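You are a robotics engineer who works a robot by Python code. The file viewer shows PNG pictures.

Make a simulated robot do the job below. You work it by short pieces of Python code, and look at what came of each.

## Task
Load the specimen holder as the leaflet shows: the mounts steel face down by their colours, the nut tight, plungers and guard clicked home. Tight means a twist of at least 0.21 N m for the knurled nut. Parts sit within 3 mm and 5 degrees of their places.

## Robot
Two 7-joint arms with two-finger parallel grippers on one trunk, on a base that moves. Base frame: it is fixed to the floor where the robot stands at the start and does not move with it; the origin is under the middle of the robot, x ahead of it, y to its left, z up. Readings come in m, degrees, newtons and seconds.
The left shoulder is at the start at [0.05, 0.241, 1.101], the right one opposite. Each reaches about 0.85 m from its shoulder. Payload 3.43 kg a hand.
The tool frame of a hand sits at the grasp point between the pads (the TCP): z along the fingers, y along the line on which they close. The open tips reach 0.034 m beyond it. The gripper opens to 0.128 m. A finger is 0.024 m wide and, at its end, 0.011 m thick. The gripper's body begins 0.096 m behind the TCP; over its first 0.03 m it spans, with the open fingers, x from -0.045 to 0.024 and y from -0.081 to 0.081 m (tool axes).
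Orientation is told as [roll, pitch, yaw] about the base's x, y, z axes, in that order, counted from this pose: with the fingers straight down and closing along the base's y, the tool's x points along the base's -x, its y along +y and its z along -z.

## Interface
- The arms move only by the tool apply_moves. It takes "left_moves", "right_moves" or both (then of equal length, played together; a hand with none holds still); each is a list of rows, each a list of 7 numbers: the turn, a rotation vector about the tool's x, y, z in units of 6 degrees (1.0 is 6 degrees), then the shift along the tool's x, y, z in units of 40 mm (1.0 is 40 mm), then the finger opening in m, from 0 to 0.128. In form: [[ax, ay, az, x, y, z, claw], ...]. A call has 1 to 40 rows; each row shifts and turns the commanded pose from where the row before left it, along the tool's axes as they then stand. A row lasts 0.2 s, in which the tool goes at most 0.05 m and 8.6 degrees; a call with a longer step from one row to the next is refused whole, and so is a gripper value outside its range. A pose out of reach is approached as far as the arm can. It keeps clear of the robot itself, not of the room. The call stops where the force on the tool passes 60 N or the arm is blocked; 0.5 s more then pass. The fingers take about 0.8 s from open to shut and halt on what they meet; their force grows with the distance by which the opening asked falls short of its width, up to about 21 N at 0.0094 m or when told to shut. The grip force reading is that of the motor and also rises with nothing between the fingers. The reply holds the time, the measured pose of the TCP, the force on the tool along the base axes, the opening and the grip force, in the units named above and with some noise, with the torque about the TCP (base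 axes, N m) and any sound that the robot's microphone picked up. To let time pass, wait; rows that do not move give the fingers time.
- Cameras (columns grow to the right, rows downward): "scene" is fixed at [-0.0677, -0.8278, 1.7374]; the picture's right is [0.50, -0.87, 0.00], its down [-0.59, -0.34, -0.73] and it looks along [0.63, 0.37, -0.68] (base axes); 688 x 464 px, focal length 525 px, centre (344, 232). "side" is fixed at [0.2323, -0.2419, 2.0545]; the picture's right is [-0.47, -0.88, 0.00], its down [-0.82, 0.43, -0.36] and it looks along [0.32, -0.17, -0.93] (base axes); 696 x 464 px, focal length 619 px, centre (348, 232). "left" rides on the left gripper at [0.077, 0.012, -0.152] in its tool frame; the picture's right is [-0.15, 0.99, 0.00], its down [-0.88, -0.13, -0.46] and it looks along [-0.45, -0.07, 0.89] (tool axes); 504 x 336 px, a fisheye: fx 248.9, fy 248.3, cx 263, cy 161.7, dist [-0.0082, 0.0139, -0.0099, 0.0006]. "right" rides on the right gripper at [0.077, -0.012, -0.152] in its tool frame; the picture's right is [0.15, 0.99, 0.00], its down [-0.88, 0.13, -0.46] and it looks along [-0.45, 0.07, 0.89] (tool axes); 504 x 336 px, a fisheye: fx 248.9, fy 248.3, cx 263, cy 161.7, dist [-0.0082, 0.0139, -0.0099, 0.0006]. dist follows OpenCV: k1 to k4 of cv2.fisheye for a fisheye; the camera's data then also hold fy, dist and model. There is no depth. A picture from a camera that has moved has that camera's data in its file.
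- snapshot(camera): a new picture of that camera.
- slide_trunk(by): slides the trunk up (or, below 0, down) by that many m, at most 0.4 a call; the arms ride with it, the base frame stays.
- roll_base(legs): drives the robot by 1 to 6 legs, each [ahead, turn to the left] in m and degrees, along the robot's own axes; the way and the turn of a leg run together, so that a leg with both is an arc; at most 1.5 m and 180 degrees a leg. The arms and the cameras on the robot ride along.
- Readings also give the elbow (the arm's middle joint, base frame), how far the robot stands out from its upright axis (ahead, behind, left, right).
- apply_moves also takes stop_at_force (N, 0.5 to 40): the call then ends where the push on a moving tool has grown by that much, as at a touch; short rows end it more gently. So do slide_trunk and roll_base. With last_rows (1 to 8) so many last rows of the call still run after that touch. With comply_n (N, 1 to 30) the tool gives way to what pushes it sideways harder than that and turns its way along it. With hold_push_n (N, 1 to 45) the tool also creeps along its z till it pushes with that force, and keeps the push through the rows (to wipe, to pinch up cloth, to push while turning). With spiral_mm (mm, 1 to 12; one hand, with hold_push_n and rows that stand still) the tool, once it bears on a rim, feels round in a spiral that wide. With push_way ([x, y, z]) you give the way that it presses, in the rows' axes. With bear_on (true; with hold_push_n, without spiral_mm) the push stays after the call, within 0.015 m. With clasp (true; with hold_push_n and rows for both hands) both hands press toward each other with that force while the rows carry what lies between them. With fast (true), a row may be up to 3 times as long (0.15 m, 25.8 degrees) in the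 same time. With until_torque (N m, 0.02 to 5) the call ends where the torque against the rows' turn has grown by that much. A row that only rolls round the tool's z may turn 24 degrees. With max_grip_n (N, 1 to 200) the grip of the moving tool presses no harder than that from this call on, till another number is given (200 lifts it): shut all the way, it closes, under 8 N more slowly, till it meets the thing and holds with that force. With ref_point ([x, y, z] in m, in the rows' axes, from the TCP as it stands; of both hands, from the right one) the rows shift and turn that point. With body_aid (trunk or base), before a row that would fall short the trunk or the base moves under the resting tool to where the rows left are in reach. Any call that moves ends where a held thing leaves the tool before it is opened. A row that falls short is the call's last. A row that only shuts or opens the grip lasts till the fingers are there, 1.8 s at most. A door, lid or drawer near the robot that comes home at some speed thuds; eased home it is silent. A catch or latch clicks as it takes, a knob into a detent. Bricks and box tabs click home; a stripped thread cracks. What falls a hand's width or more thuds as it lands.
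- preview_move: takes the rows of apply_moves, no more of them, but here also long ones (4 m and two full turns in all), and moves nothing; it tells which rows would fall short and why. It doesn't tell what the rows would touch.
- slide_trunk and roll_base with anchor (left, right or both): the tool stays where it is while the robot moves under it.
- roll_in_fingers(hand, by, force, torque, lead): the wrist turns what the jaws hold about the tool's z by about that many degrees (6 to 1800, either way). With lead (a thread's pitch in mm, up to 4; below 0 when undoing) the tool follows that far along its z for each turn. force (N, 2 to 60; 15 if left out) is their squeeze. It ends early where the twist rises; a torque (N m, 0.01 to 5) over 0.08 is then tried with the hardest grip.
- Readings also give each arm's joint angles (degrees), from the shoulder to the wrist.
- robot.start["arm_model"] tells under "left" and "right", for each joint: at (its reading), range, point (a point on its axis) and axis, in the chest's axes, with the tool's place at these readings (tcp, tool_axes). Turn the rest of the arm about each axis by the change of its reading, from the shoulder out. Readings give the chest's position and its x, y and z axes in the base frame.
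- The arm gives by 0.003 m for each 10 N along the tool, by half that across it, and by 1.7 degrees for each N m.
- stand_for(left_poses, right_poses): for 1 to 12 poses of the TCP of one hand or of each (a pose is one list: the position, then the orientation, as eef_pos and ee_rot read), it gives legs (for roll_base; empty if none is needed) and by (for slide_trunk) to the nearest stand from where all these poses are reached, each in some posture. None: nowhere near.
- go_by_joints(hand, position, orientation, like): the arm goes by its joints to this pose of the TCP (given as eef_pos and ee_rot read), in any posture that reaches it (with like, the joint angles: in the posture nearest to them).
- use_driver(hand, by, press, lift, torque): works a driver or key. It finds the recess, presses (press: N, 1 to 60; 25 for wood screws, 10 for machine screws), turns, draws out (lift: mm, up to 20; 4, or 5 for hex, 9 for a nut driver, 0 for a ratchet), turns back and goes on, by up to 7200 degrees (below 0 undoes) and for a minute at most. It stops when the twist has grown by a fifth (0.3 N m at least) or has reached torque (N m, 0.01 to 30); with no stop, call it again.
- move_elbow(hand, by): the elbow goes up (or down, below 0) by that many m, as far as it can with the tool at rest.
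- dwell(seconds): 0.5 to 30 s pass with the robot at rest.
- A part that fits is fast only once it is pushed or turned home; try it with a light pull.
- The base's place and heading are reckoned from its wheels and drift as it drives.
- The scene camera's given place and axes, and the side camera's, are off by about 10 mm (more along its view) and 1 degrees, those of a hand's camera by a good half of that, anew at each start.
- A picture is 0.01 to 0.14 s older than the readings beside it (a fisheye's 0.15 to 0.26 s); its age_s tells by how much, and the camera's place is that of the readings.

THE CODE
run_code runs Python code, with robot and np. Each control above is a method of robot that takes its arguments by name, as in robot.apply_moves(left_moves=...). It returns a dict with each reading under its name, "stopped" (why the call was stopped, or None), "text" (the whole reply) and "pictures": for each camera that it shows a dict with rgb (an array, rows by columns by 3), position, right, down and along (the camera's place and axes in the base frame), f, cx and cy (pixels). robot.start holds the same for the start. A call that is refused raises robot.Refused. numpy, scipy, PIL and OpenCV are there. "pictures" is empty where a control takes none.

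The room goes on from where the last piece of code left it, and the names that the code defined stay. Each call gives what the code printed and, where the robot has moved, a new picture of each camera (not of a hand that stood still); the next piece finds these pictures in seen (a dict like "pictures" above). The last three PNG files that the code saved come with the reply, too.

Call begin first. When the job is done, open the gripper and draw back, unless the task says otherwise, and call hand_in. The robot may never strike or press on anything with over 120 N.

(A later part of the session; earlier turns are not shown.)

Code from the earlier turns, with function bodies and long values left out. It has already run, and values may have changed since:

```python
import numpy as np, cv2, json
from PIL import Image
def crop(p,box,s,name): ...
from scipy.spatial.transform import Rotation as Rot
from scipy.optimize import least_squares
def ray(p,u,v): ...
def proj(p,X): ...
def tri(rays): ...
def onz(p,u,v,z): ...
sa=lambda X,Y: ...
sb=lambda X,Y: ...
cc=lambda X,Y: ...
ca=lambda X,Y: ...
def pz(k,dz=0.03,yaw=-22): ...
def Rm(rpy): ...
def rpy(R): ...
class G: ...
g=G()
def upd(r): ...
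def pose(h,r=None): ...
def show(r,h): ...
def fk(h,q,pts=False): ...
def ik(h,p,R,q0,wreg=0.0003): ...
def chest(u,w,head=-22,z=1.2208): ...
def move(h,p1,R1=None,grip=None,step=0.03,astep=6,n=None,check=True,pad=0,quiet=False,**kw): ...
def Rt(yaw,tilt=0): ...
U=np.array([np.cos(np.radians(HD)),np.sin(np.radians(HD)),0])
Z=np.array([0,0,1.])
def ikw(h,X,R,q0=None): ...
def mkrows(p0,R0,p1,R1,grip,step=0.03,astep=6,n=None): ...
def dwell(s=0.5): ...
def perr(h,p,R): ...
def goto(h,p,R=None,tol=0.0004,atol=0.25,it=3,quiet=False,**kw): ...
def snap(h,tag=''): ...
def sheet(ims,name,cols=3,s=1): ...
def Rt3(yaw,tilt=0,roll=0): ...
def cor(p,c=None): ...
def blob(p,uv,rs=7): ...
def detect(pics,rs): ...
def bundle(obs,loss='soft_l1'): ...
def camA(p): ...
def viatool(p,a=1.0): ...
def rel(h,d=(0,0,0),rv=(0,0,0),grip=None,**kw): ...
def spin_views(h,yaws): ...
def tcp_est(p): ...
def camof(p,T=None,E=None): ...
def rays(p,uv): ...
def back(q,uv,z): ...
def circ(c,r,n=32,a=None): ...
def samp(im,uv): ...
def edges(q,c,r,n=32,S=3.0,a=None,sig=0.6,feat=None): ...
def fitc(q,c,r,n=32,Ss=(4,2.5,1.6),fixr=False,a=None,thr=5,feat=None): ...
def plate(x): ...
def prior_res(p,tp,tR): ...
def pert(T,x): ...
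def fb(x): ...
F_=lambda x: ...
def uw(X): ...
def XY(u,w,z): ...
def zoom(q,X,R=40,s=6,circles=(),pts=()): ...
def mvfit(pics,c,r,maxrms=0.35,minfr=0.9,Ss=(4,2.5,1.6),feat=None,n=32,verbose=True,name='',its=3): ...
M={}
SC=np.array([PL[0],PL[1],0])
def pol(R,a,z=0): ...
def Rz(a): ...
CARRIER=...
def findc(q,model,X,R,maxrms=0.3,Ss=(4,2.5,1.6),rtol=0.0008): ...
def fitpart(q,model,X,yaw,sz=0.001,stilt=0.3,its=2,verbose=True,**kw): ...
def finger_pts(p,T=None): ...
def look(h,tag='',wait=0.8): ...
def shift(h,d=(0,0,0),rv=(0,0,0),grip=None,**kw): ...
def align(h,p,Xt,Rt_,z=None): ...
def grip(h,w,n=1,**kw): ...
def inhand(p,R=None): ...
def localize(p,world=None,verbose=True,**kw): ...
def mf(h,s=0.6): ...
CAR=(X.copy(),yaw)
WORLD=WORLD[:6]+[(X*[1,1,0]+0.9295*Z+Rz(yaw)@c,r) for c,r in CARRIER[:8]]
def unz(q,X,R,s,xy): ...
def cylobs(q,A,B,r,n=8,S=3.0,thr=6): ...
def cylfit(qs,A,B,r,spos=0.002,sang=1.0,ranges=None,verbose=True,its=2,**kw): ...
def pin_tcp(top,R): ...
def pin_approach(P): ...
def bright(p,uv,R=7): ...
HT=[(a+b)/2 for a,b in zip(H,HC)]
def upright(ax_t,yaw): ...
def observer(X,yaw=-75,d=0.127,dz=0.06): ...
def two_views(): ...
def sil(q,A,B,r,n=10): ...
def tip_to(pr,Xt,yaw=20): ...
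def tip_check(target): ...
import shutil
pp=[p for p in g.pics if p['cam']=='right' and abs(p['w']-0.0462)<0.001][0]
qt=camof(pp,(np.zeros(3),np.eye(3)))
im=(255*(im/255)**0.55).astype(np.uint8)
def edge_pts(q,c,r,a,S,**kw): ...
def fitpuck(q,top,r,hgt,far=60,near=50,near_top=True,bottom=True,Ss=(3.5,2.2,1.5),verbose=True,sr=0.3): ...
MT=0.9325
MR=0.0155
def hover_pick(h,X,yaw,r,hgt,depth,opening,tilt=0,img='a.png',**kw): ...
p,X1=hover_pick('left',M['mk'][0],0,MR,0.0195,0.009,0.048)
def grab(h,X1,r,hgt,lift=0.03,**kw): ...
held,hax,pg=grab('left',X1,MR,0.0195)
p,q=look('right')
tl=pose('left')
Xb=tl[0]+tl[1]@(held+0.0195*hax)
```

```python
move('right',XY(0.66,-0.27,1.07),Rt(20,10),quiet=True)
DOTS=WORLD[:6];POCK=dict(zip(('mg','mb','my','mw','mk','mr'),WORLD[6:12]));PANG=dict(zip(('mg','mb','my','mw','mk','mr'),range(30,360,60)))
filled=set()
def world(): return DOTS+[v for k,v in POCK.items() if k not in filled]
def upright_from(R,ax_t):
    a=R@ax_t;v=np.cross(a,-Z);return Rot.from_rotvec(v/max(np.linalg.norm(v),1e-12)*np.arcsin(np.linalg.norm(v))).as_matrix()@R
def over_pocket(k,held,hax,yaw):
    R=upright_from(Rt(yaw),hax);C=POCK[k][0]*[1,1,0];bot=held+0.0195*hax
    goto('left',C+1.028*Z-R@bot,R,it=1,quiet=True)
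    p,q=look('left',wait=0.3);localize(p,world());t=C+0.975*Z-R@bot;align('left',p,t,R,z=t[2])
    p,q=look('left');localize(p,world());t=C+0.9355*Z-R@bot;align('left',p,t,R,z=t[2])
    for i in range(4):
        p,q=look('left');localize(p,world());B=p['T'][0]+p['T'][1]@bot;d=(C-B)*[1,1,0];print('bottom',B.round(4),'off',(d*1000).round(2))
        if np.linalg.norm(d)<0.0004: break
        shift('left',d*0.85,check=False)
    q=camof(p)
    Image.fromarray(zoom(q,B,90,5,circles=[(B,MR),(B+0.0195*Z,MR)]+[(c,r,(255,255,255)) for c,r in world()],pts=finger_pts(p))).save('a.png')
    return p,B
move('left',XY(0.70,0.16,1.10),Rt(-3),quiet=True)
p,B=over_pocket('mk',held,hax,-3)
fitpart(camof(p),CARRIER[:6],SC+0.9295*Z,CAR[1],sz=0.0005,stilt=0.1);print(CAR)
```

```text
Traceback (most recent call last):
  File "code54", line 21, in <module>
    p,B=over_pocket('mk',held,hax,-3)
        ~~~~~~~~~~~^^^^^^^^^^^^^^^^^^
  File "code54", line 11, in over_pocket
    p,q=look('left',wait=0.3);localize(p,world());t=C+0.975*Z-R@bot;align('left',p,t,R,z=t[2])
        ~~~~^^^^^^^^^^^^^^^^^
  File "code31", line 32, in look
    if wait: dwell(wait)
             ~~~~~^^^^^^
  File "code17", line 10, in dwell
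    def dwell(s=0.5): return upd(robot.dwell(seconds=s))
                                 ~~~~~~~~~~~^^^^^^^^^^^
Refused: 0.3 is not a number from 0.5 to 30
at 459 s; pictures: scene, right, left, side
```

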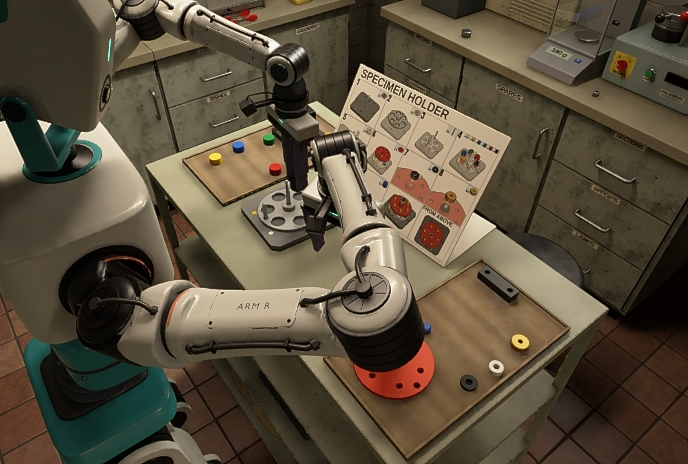

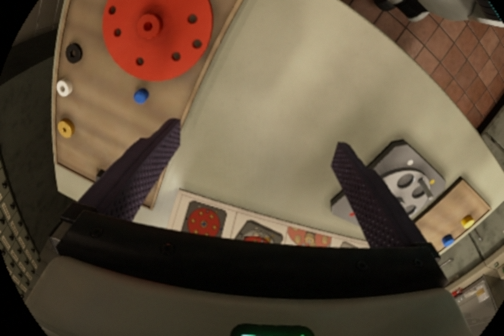

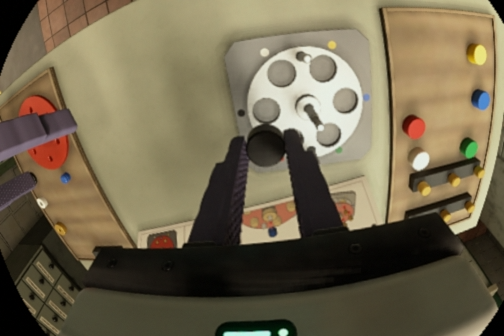

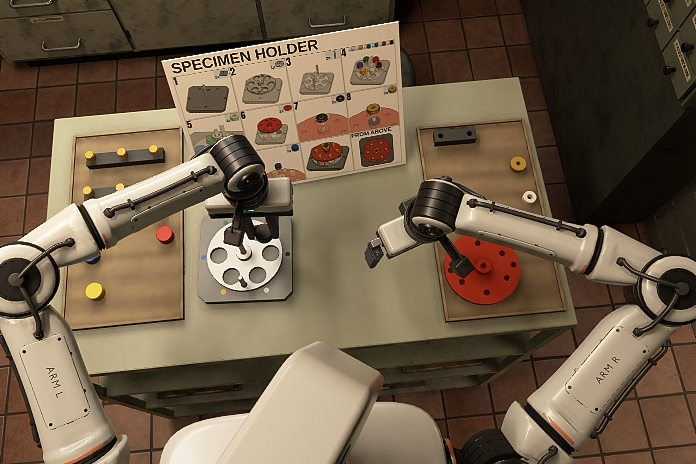

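```python
def dwell(s=0.5): return upd(robot.dwell(seconds=max(0.5,s)))
p,B=over_pocket('mk',held,hax,-3)
fitpart(camof(p),CARRIER[:6],SC+0.9295*Z,CAR[1],sz=0.0005,stilt=0.1);print(CAR)
```

```text
loc [ 0.6432 -0.304   1.072 ] [ 1.60e-01 -1.00e-02 -2.65e+01] d mm [-0.12  1.25  0.02] n [2, 3, 4, 6, 7, 8, 9] px 0.06
align [ -0.19  -0.19 -52.91] [-0.31 -0.11 -0.2 ]
loc [ 0.6433 -0.3043  1.0187] [ -0.2   -0.42 -26.51] d mm [ 0.57 -0.22 -0.4 ] n [2, 3, 4, 5, 7, 8, 9] px 0.05
align [ -0.25   0.04 -39.15] [ 0.19  0.1  -0.19]
loc [ 0.6433 -0.3043  0.9802] [ -0.23  -0.3  -27.06] d mm [ 0.17  0.64 -0.14] n [1, 2, 3, 5, 7, 8, 9] px 0.07
bottom [ 0.6435 -0.3047  0.9361] off [-0.24  0.2  -0.  ]
fit [ 0.6654 -0.2596  0.9298] tilt [ 0.02 -0.01] yaw -26.32 n [1, 2, 3] px 0.03
(array([ 0.66549786, -0.25953527,  0.92946076]), np.float64(-26.333150036429085))
at 466 s; pictures: scene, left, side, a.png
```

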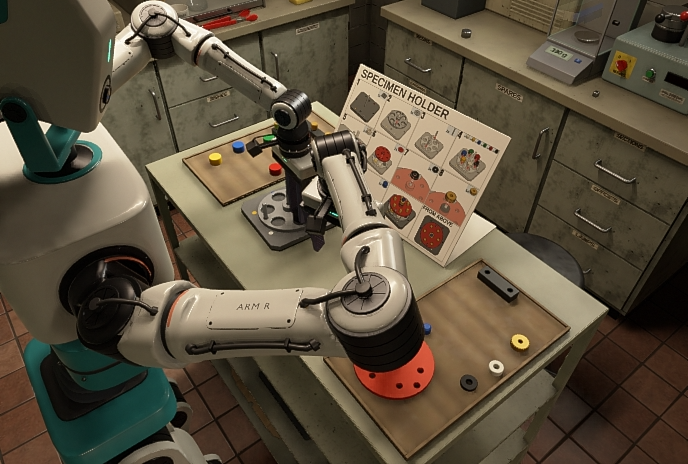

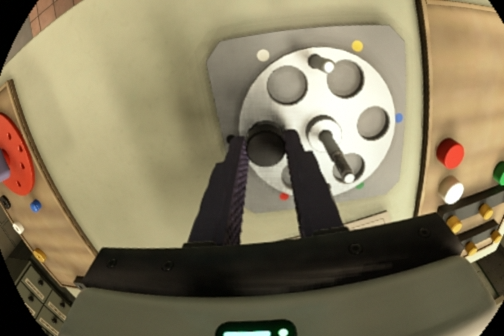

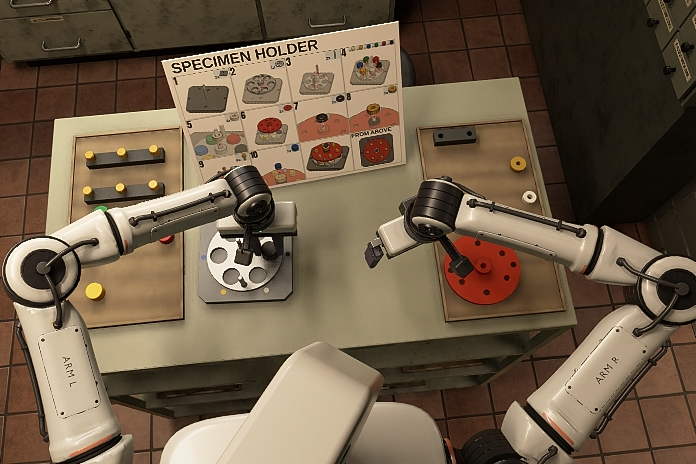

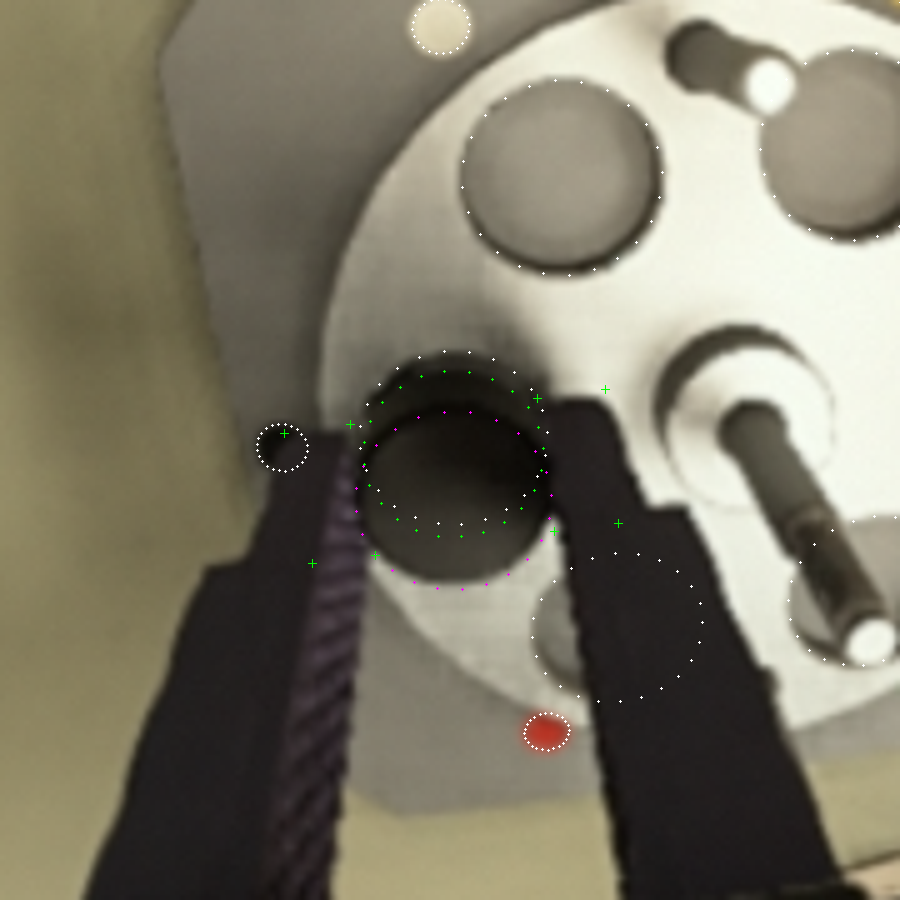

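```python
ims=[]
for x in (pg,p):
    qq=camof(x);T=x['T'][0]+x['T'][1]@held
    Xn=fitpuck(qq,T,MR,0.0195,far=45,near=40,bottom=False);print(x['T'][1].T@(Xn-x['T'][0]))
    im=zoom(qq,(265,143),30,10,circles=[(T,MR),(T-0.0195*Z,MR)]);ims.append((255*(im/255.)**0.6).astype(np.uint8))
sheet(ims,'a.png',2)
```

```text
puck [ 0.7226 -0.0845  0.9325] r 15.05 groups [(15, -0.06), (13, -0.03)]
[-4.01128139e-04 -7.45745478e-05  2.45593506e-02]
puck [ 0.6424 -0.3041  0.9556] r 15.85 groups [(15, 0.0), (13, 0.05)]
[ 0.00102857 -0.00017018  0.02455214]
at 466 s; pictures: a.png
```

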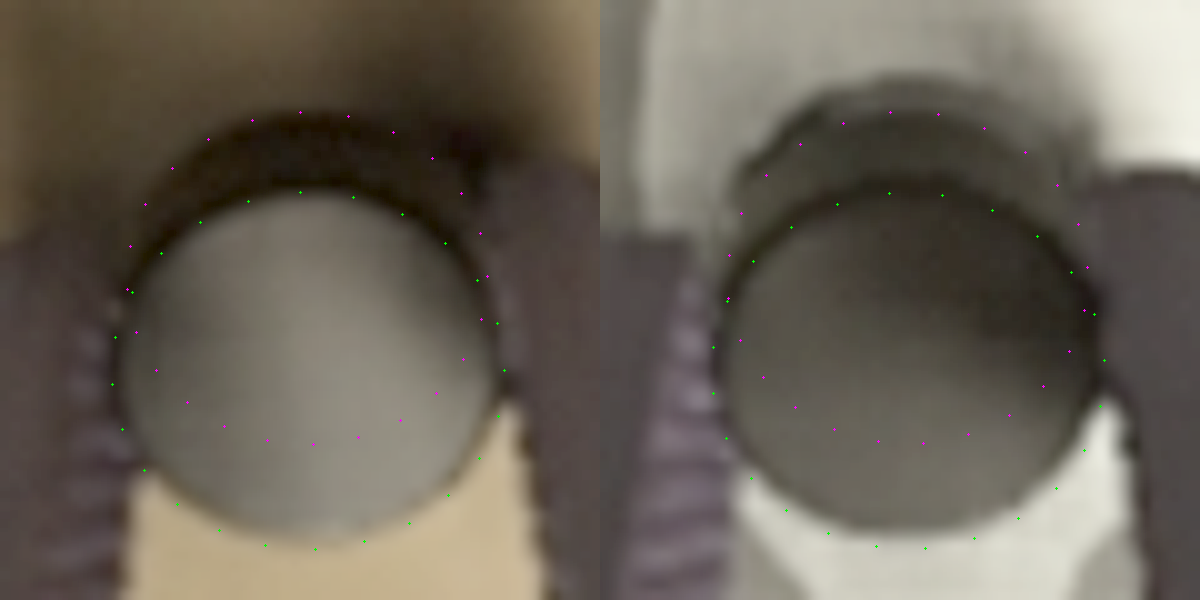

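```python
def seat_mount(k,B,held,hax):
    r=shift('left',(0,0,0.9180-B[2]),n=16,stop_at_force=4);F=mf('left')
    p,q=look('left',wait=0);localize(p,[w for w in world() if w is not POCK[k]]);B=p['T'][0]+p['T'][1]@(held+0.0195*hax)
    print('stop',bool(r['stopped']),'F',F,'bottom',B.round(4),'off',((B-POCK[k][0])[:2]*1000).round(2))
    if B[2]>0.9228: raise RuntimeError('not seated')
    grip('left',0.037);print('released',mf('left'),g.last['left_grip_width']);filled.add(k)
    r=shift('left',(0,0,0.02),step=0.005);shift('left',(0,0,0.085),step=0.02)
seat_mount('mk',B,held,hax)
p,X1=(move('left',XY(0.74,0.28,1.06),Rt(0),quiet=True) and None) or hover_pick('left',M['mb'][0]*[1,1,0]+MT*Z,0,MR,0.0195,0.009,0.048)
held,hax,pg=grab('left',X1,MR,0.0195)
shift('left',(0,0,0.08))
shutil.copy('a.png','b.png')
p,B=over_pocket('mb',held,hax,-3)
```

```text
loc [ 0.6431 -0.3037  0.9648] [ -0.23  -0.31 -27.13] d mm [-0.1   0.48 -0.46] n [2, 3, 7, 8, 9] px 0.06
stop True F [ 0.23 -0.13  0.43] bottom [ 0.6433 -0.3041  0.9208] off [0.03 0.38]
released [-0.22 -0.16  0.16] 0.0374
puck [0.8125 0.0027 0.9325] r 15.37 groups [(14, -0.0), (13, -0.24), (11, 0.45)]
align [ -0.08   0.57 -11.61] [-0.06  0.15 -0.37]
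puck [0.8122 0.0035 0.9325] r 15.45 groups [(15, -0.05), (13, -0.31), (11, 0.36)]
left over [-0.3   0.38 -2.41]
puck [0.811  0.003  0.9325] r 15.39 groups [(15, -0.01), (13, -0.26), (11, 0.42)]
left over [-0.53  0.46  0.06]
puck [0.8122 0.0034 0.9325] r 15.41 groups [(15, -0.04), (13, -0.39), (12, 0.53)]
left over [ 0.12 -0.56 -0.42]
gripped w 0.0306 F [ 0.29  0.08 -0.22]
puck [0.8123 0.0035 0.9325] r 15.37 groups [(15, -0.01), (13, -0.24), (13, 0.25)]
held [-0.0004 -0.0002  0.0253]
[-0.19 -0.11 -0.43] 0.0306
loc [ 0.6887 -0.2163  1.0736] [ -0.33   0.27 -26.52] d mm [-0.09  0.89  0.36] n [1, 2, 3, 4, 7, 8] px 0.14
align [ -1.04   2.17 -53.76] [-0.   -0.07 -0.18]
loc [ 0.6869 -0.2136  1.0194] [ -0.03   0.09 -26.86] d mm [ 0.92  1.59 -0.41] n [0, 1, 2, 3, 4, 8, 9] px 0.12
align [  0.77  -0.45 -39.09] [-0.2   0.22  0.16]
loc [ 0.6881 -0.2133  0.9804] [ -0.15   0.15 -26.86] d mm [-0.34  0.01 -0.45] n [2, 3, 8, 9] px 0.13
bottom [ 0.6883 -0.2136  0.9356] off [-0.58 -0.91 -0.  ]
loc [ 0.6878 -0.2147  0.9805] [ -0.08   0.14 -26.84] d mm [-0.39  0.24 -0.42] n [2, 3, 8] px 0.09
bottom [ 0.688  -0.215   0.9357] off [-0.25  0.42 -0.  ]
loc [ 0.6864 -0.2143  0.9801] [ -0.08   0.12 -26.84] d mm [ 0.3   0.22 -0.38] n [2, 3, 9] px 0.1
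bottom [ 0.6867 -0.2146  0.9352] off [ 1.07  0.04 -0.  ]
loc [ 0.6878 -0.2146  0.9801] [ -0.09   0.16 -26.83] d mm [-0.06 -0.48 -0.04] n [2, 3, 8] px 0.07
bottom [ 0.6881 -0.2149  0.9352] off [-0.29  0.38 -0.  ]
at 502 s; pictures: scene, left, side, b.png, a.png
```

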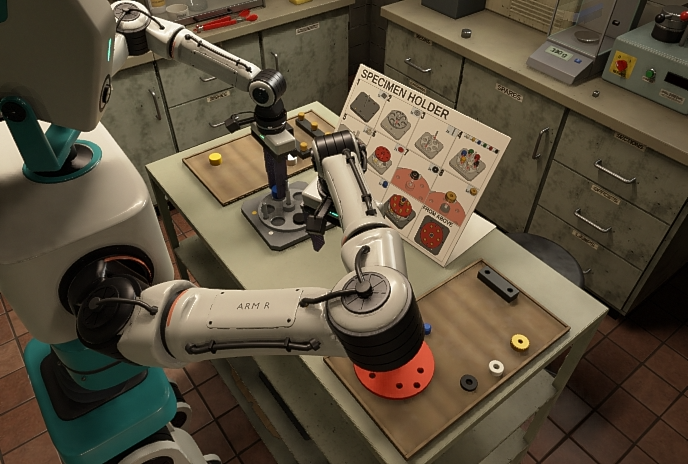

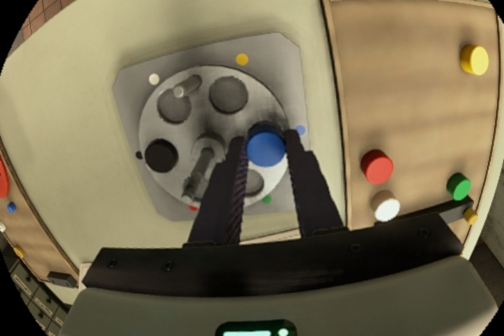

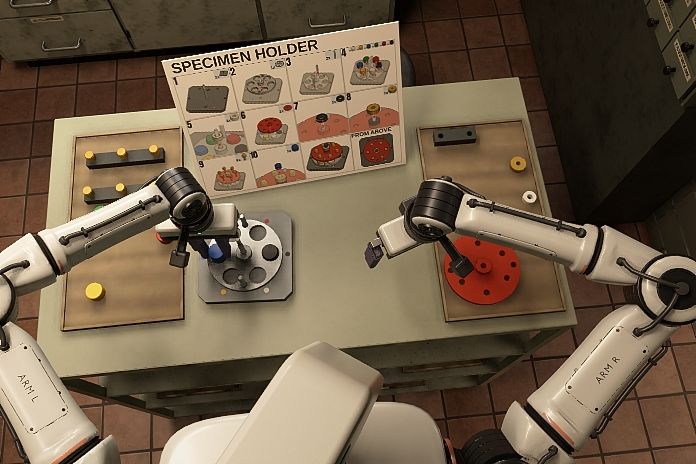

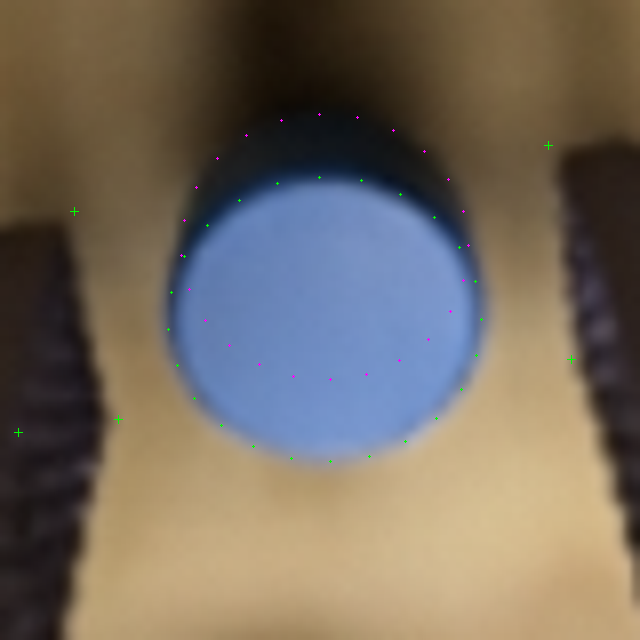

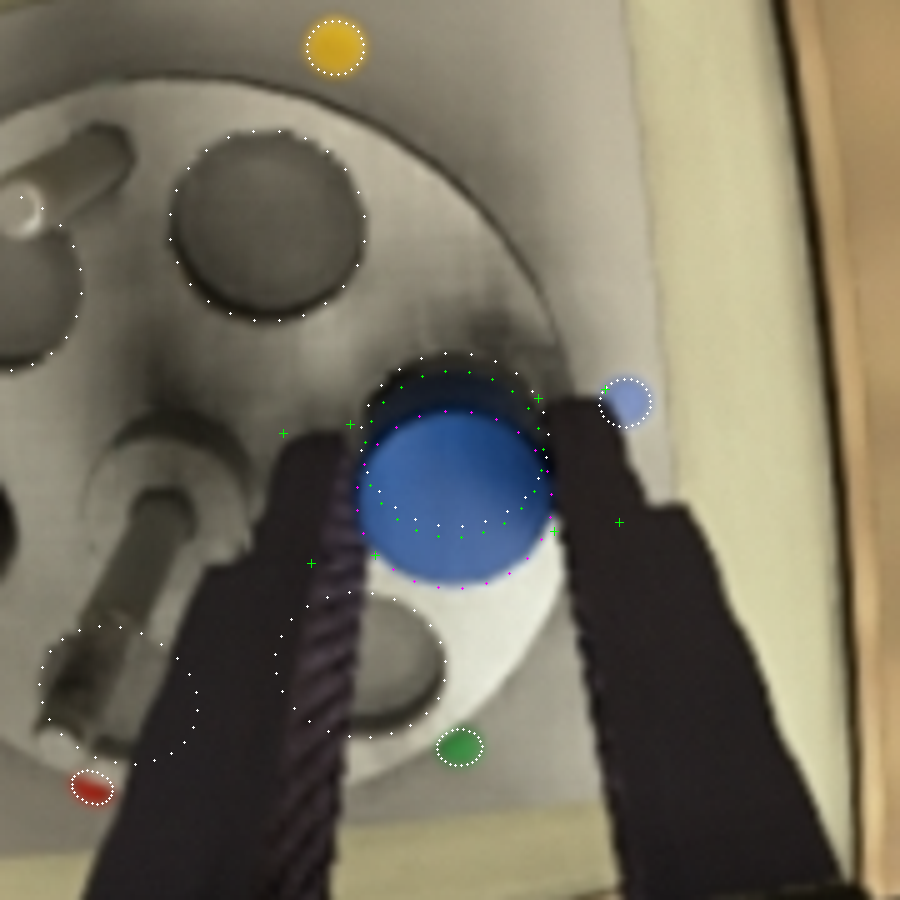

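```python
def fine(h,pt,C,wl,tol=0.00055,n=6,gain=0.7):
    for i in range(n):
        p,q=look(h);localize(p,wl,verbose=(i==0));B=p['T'][0]+p['T'][1]@pt;d=(C-B)*[1,1,0];print('point',B.round(4),'off',(d*1000).round(2))
        if np.linalg.norm(d)<tol or i==n-1: break
        shift(h,d*gain,check=False)
    return p,B
def over_pocket(k,held,hax,yaw):
    R=upright_from(Rt(yaw),hax);C=POCK[k][0]*[1,1,0];bot=held+0.0195*hax
    goto('left',C+1.028*Z-R@bot,R,it=1,quiet=True)
    p,q=look('left',wait=0.3);localize(p,world(),verbose=False);t=C+0.975*Z-R@bot;align('left',p,t,R,z=t[2])
    p,q=look('left');localize(p,world(),verbose=False);t=C+0.9355*Z-R@bot;align('left',p,t,R,z=t[2])
    p,B=fine('left',bot,C,world());q=camof(p)
    Image.fromarray(zoom(q,B,90,4,circles=[(B,MR),(B+0.0195*Z,MR)]+[(c,r,(255,255,255)) for c,r in world()],pts=finger_pts(p))).save('a.png')
    return p,B
def fetch(k,pyaw,yaw):
    move('left',M[k][0]*[1,1,0]+1.055*Z-0.01*U,Rt(pyaw),quiet=True)
    p,X1=hover_pick('left',M[k][0]*[1,1,0]+MT*Z,pyaw,MR,0.0195,0.009,0.048,img='b.png',verbose=False)
    held,hax,pg=grab('left',X1,MR,0.0195)
    shift('left',(0,0,0.085))
    p,B=over_pocket(k,held,hax,yaw);return held,hax,B
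p,B=fine('left',held+0.0195*hax,POCK['mb'][0],world())
seat_mount('mb',B,held,hax)
held,hax,B=fetch('mg',0,-63)
```

```text
loc [ 0.6879 -0.2145  0.9801] [ -0.09   0.16 -26.83] d mm [-0.1  -0.4  -0.03] n [2, 3, 8, 9] px 0.13
point [ 0.6881 -0.2148  0.9353] off [-0.34  0.25 -0.  ]
loc [ 0.6878 -0.2146  0.9654] [ -0.09   0.17 -26.9 ] d mm [-0.02  0.39 -0.31] n [2, 3, 8] px 0.08
stop True F [ 0.05 -0.05  0.29] bottom [ 0.688  -0.2149  0.9206] off [ 0.24 -0.37]
released [-0.19 -0.43  0.51] 0.0367
align [ -1.96  -0.95 -12.03] [-0.3  -0.18 -0.18]
left over [ 0.   -0.32 -1.78]
left over [0.93 0.15 0.13]
left over [-0.8   0.88  1.19]
gripped w 0.0304 F [-0.19 -0.12 -0.11]
puck [ 0.8823 -0.0478  0.9325] r 15.51 groups [(15, -0.0), (13, -0.23), (11, 0.34)]
held [-0.0007 -0.0002  0.0254]
[ 0.08 -0.11 -0.18] 0.0304
align [  0.11  -3.31 -54.09] [ 0.18  0.23 -0.23]
align [ -1.18   0.24 -38.55] [-0.25 -0.03  0.29]
loc [ 0.7152 -0.2561  0.9797] [  0.    -0.2  -86.49] d mm [ 0.15  0.64 -0.7 ] n [1, 2, 5, 7] px 0.13
point [ 0.7151 -0.257   0.9349] off [ 0.53  0.64 -0.  ]
point [ 0.715  -0.257   0.9349] off [ 0.55  0.68 -0.  ]
point [ 0.7158 -0.2566  0.9343] off [-0.23  0.29 -0.  ]
at 538 s; pictures: scene, left, side, b.png, a.png
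```

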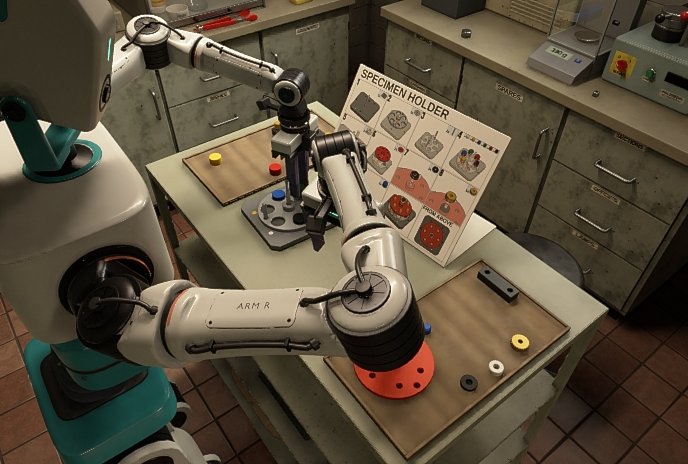

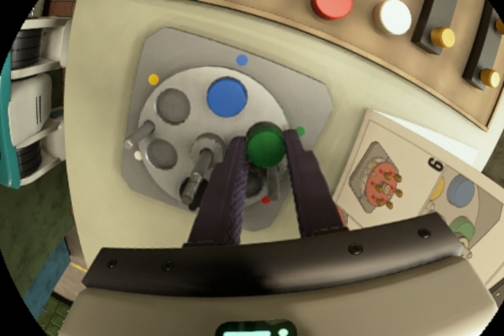

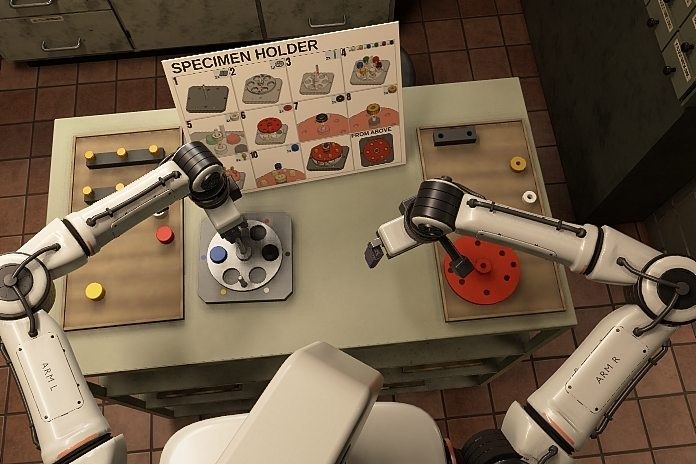

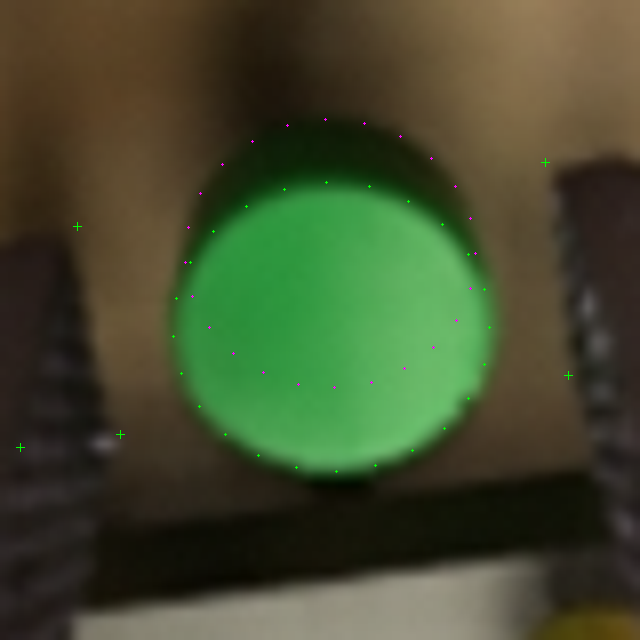

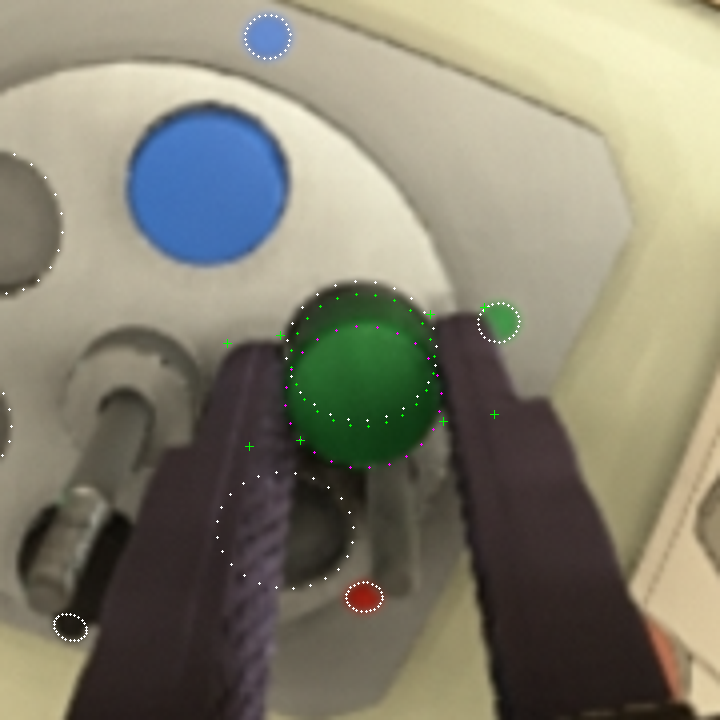

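```python
seat_mount('mg',B,held,hax)
held,hax,B=fetch('mw',0,-63)
```

```text
loc [ 0.7154 -0.2555  0.9654] [ 6.000e-02 -1.400e-01 -8.652e+01] d mm [-0.84  0.19  0.04] n [1, 2, 6, 7] px 0.13
stop False F [0.17 0.17 2.07] bottom [ 0.7154 -0.2563  0.9205] off [-0.23  0.02]
released [ 0.45 -0.09  0.78] 0.0365
align [ -1.41   1.23 -13.17] [-0.02  0.01 -0.03]
left over [ 0.12 -0.25 -1.01]
left over [ 0.14 -0.15 -1.01]
left over [ 0.36 -0.3   0.15]
gripped w 0.0303 F [-0.06  0.3   0.2 ]
puck [ 0.836  -0.15    0.9325] r 15.57 groups [(15, 0.02), (13, -0.22), (13, 0.17)]
held [-0.0001 -0.0002  0.0244]
[-0.36  0.01 -0.46] 0.0303
align [  0.77  -0.9  -50.12] [-0.01  0.3   0.02]
align [  0.25   0.89 -41.01] [ 0.04  0.26 -0.03]
loc [ 0.6151 -0.2629  0.9795] [ -0.09   0.12 -86.77] d mm [-0.93  0.55 -0.75] n [1, 2, 6] px 0.1
point [ 0.6148 -0.2629  0.9356] off [ 0.55  0.15 -0.  ]
point [ 0.6159 -0.2624  0.9354] off [-0.51 -0.39 -0.  ]
point [ 0.615  -0.2629  0.934 ] off [ 0.42  0.12 -0.  ]
at 572 s; pictures: scene, left, side, b.png, a.png
```

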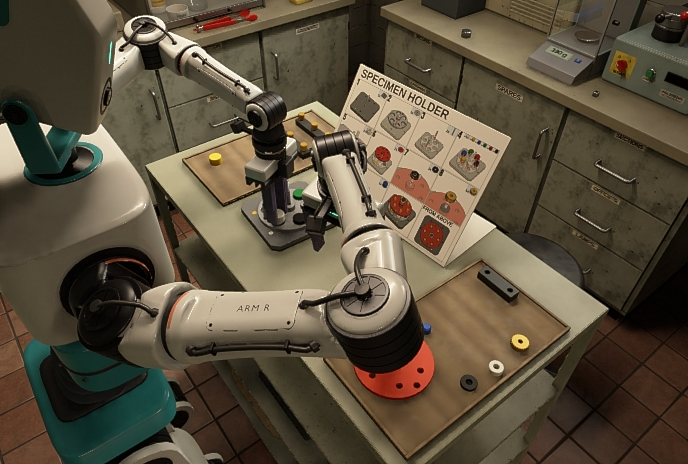

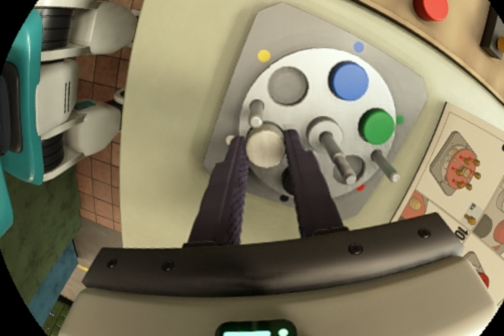

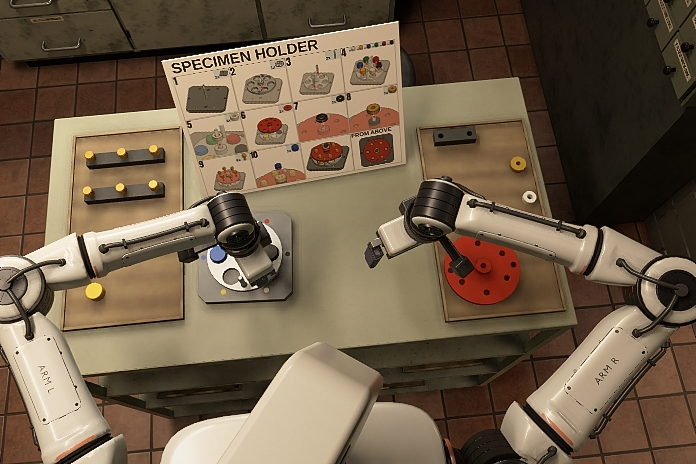

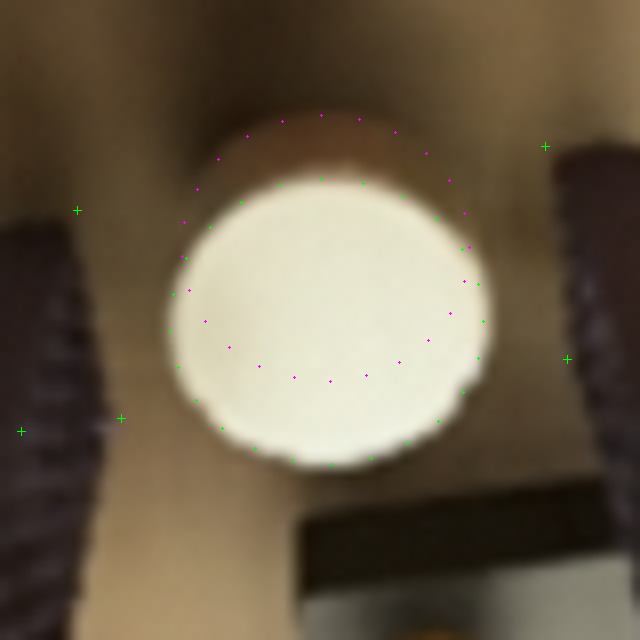

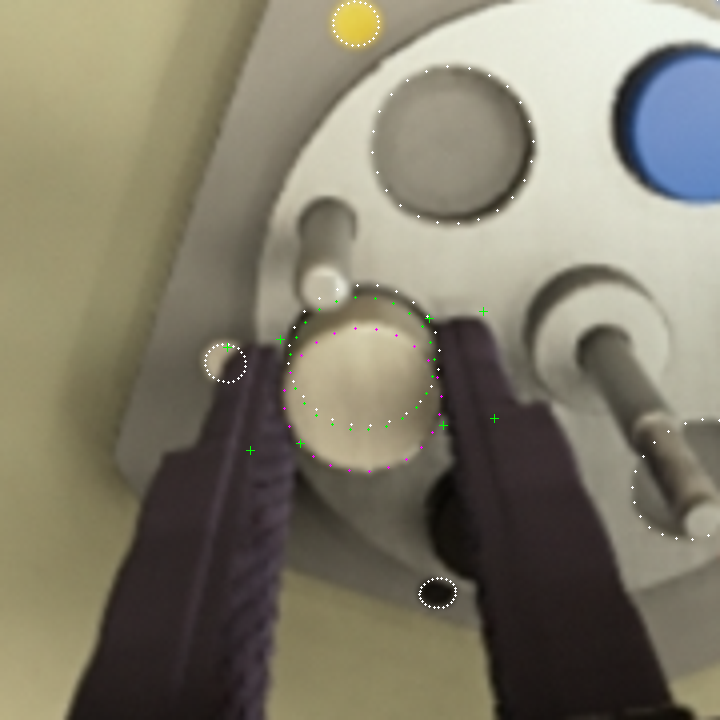

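```python
seat_mount('mw',B,held,hax)
held,hax,B=fetch('mr',-85,57)
```

```text
loc [ 0.6158 -0.2632  0.9645] [-2.000e-02  1.700e-01 -8.673e+01] d mm [-0.71 -0.17 -0.29] n [1, 2, 6] px 0.06
stop True F [ 0.24 -0.04  0.11] bottom [ 0.6156 -0.2632  0.9205] off [ 0.15 -0.45]
released [ 0.16 -0.14  0.  ] 0.0373
align [ -0.36  -1.57 -11.01] [ 0.22 -0.02 -0.06]
left over [ 0.24  0.14 -1.72]
left over [0.16 0.03 0.27]
gripped w 0.0304 F [-0.01  0.02  0.04]
puck [ 0.7799 -0.1401  0.9325] r 15.36 groups [(12, -0.02), (13, 0.35), (13, -0.11)]
held [-0.0005 -0.0001  0.0247]
[ 0.2   0.11 -0.46] 0.0304
align [ -2.28  -0.25 -53.14] [ 0.08 -0.21 -0.06]
align [  0.28  -0.59 -39.85] [ 0.12 -0.17 -0.04]
loc [ 0.6929 -0.3015  0.9799] [2.000e-02 2.400e-01 3.338e+01] d mm [-0.39  0.52 -0.24] n [2, 3, 4, 6] px 0.09
point [ 0.6934 -0.3013  0.9356] off [-0.03  0.03 -0.  ]
at 605 s; pictures: scene, left, side, b.png, a.png
```

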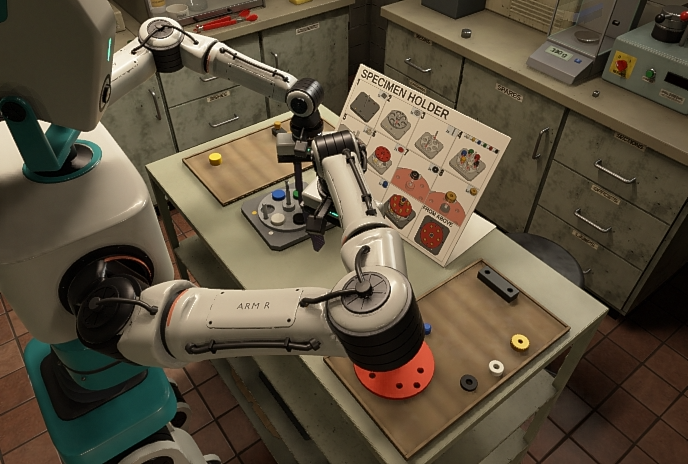

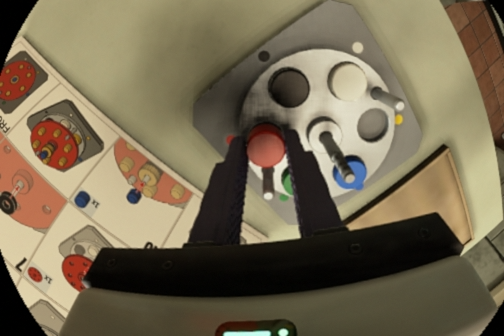

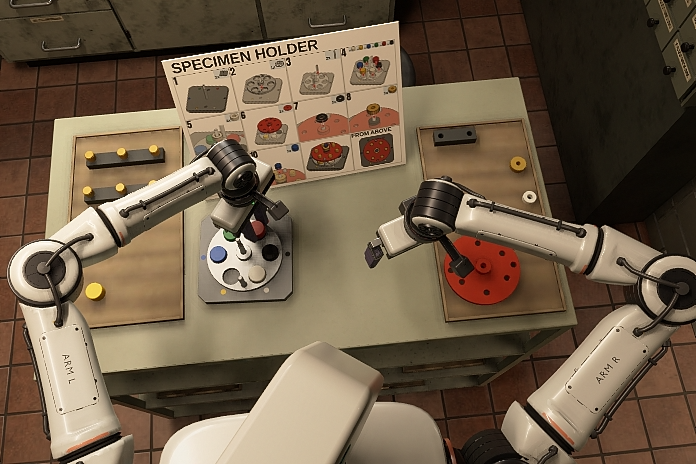

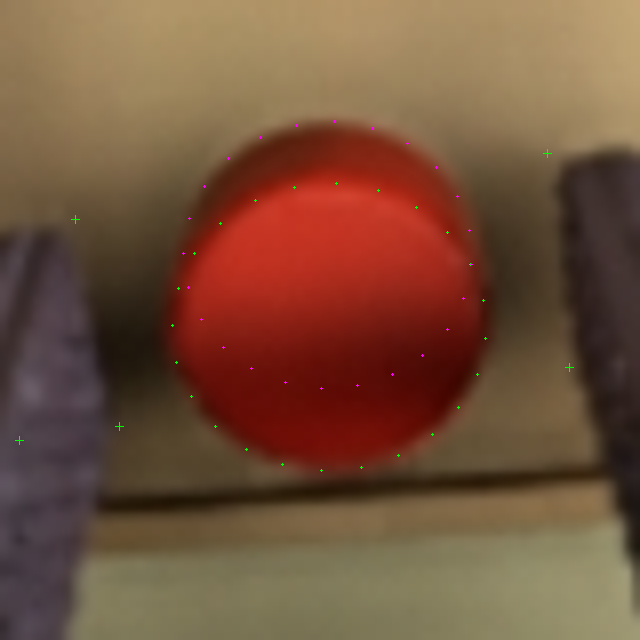

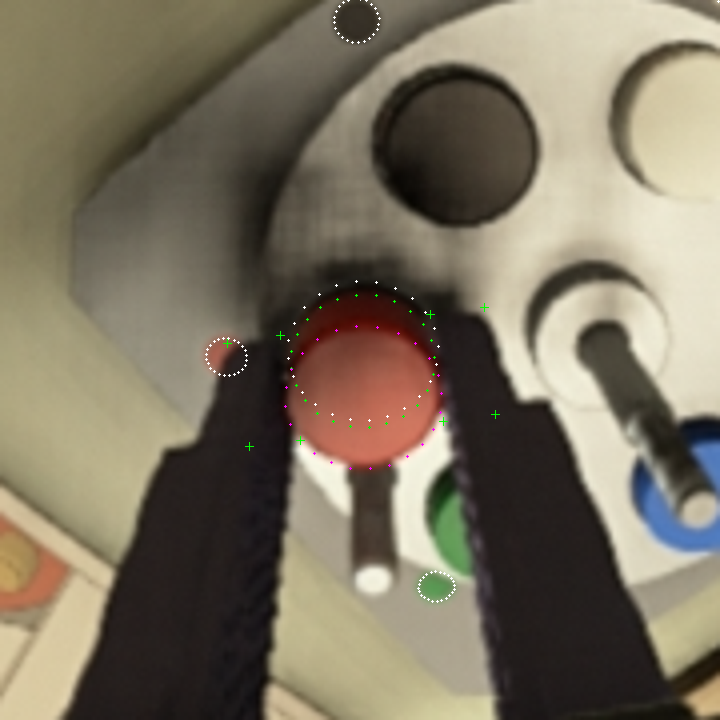

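```python
seat_mount('mr',B,held,hax)
held,hax,B=fetch('my',20,57)
```

```text
loc [ 0.6932 -0.3013  0.9659] [ 0.04  0.26 33.35] d mm [-0.57  0.49 -0.6 ] n [2, 3, 4, 6] px 0.11
stop True F [-0.08 -0.19  0.21] bottom [ 0.6936 -0.3012  0.9217] off [0.32 0.16]
released [ 0.03 -0.06  0.28] 0.0374
align [  0.43  -1.32 -10.27] [-0.29  0.32  0.06]
left over [-0.78  0.27 -2.48]
left over [-1.41  0.22  0.75]
left over [ 0.2   0.21 -0.54]
gripped w 0.0307 F [-0.13  0.36  0.11]
puck [0.7372 0.0219 0.9325] r 15.51 groups [(15, 0.04), (13, -0.18), (13, 0.2)]
held [-0.0002 -0.0003  0.0255]
[ 0.16  0.54 -0.18] 0.0307
align [ -2.45   0.46 -52.84] [0.19 0.16 0.23]
align [  3.71   0.83 -39.73] [ 0.22  0.16 -0.27]
loc [ 0.6387 -0.2185  0.9807] [ 0.33  0.15 33.11] d mm [-0.22  1.37 -0.49] n [3, 4] px 0.05
point [ 0.6389 -0.2184  0.9356] off [-1.2   0.67 -0.  ]
point [ 0.6385 -0.2176  0.9352] off [-0.82 -0.13 -0.  ]
point [ 0.6384 -0.2176  0.9352] off [-0.77 -0.12 -0.  ]
point [ 0.6369 -0.2172  0.9362] off [ 0.82 -0.54 -0.  ]
point [ 0.6373 -0.2177  0.9359] off [ 0.34 -0.04 -0.  ]
at 642 s; pictures: scene, left, side, b.png, a.png
```

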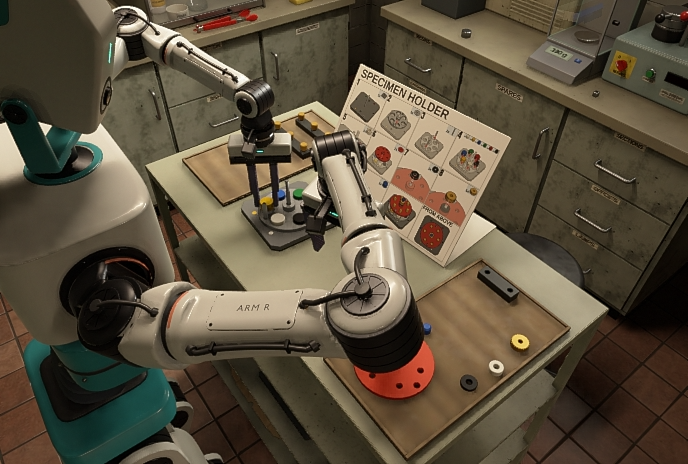

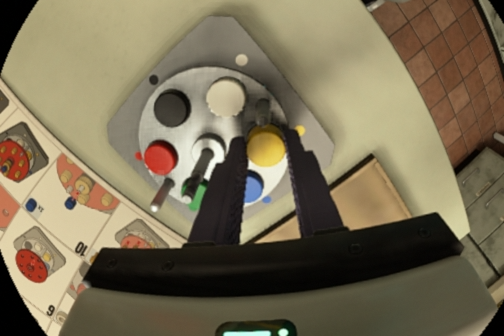

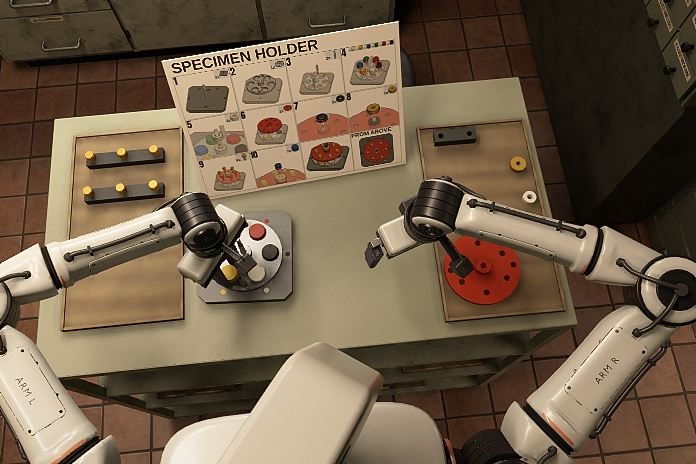

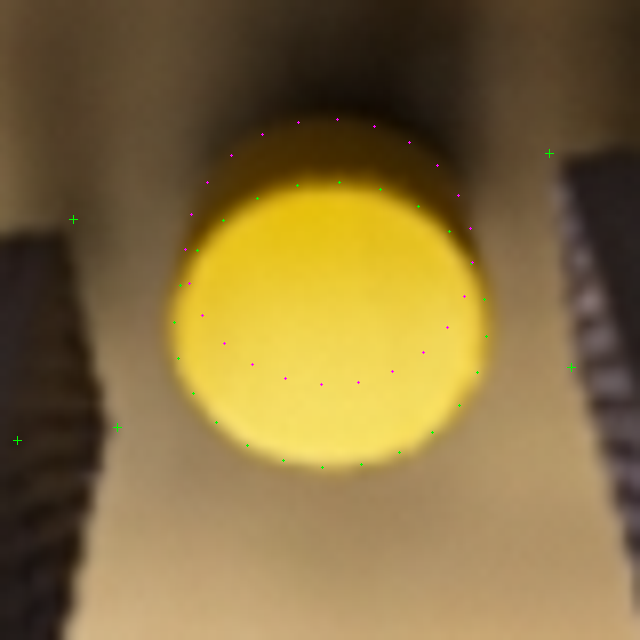

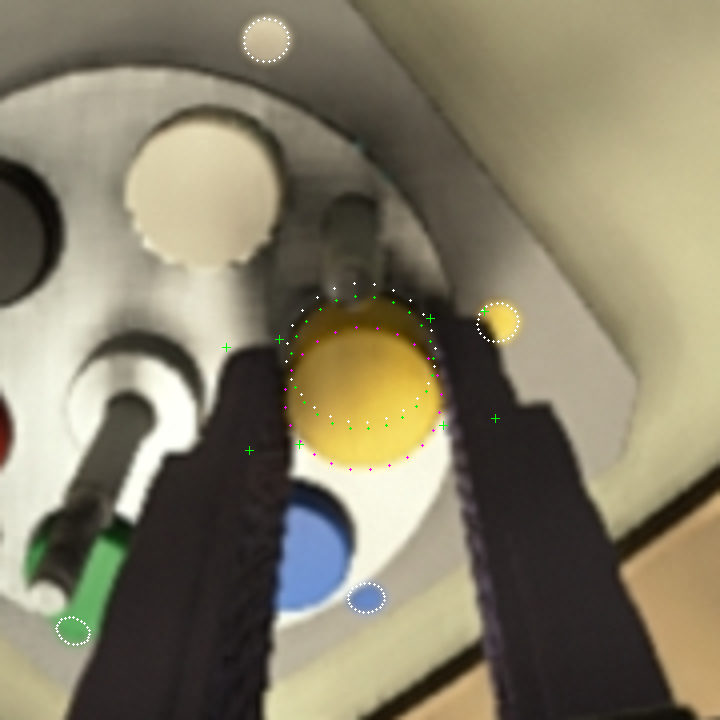

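```python
seat_mount('my',B,held,hax)
chk=[]
for u,w,z,y,t in ((0.70,0.03,1.07,45,0),(0.70,0.04,1.07,-10,15),(0.713,0.05,1.06,-90,15),(0.713,0.13,1.02,-90,35)):
    goto('left',XY(u,w,z),Rt(y,t),it=1,quiet=True,grip=0.128);p=look('left','chk')[0];localize(p,DOTS);chk.append(p)
MTOP={}
for k in POCK:
    MTOP[k]=mvfit(chk,POCK[k][0]*[1,1,0]+0.9402*Z,0.0153,maxrms=0.8,name=k,Ss=(2,1.4));print('   off mm',((MTOP[k][0]-POCK[k][0])[:2]*1000).round(1))
sheet([zoom(camof(p),SC+0.95*Z,75,5,circles=[(POCK[k][0]*[1,1,0]+0.9402*Z,0.0155,(0,255,0)) for k in POCK]+[(h_+0.973*Z,0.0035,(255,0,255)) for h_ in HT]) for p in chk],'a.png',2)
```

```text
loc [ 0.6373 -0.2177  0.9658] [ 0.33  0.18 33.11] d mm [-0.41  0.44  0.16] n [3, 4] px 0.06
stop True F [ 0.04 -0.08  0.5 ] bottom [ 0.6374 -0.2176  0.9208] off [-0.27  0.13]
released [-0.21 -0.57 -0.05] 0.037
loc [ 0.6531 -0.2541  1.0684] [ 0.03  0.31 21.42] d mm [-0.51  0.39  0.2 ] n [2, 3, 4] px 0.06
loc [ 0.656  -0.2459  1.0702] [  0.05 -15.1  -33.79] d mm [-0.03  0.42  0.18] n [1, 2, 3, 4] px 0.06
loc [ 0.6725 -0.2401  1.0609] [-3.0000e-02 -1.4810e+01 -1.1371e+02] d mm [-0.49 -0.2  -0.13] n [0, 1, 2, 5] px 0.12
loc [ 0.7057 -0.168   1.0192] [   0.41  -35.1  -114.07] d mm [-0.99 -0.22  0.82] n [0, 1, 2] px 0.07
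mg too few []
   off mm [0. 0.]
mb too few [3]
   off mm [0. 0.]
my [ 0.6365 -0.218   0.9389] uw [0.6704 0.0562 0.9389] r 16.6 views [0, 1, 2, 3] e [0.6 1.3 0.5 0.8]
   off mm [-1.2 -0.3]
mw [ 0.616  -0.2628  0.9397] uw [0.6697 0.0069 0.9397] r 15.73 views [1, 2] e [0.1 0.1]
   off mm [ 0.6 -0.1]
mk too few [0]
   off mm [0. 0.]
mr [ 0.6935 -0.3008  0.9407] uw [0.7559 0.0033 0.9407] r 15.1 views [0, 2, 3] e [0.1 0.2 0.1]
   off mm [0.1 0.5]
at 664 s; pictures: scene, left, side, a.png
```

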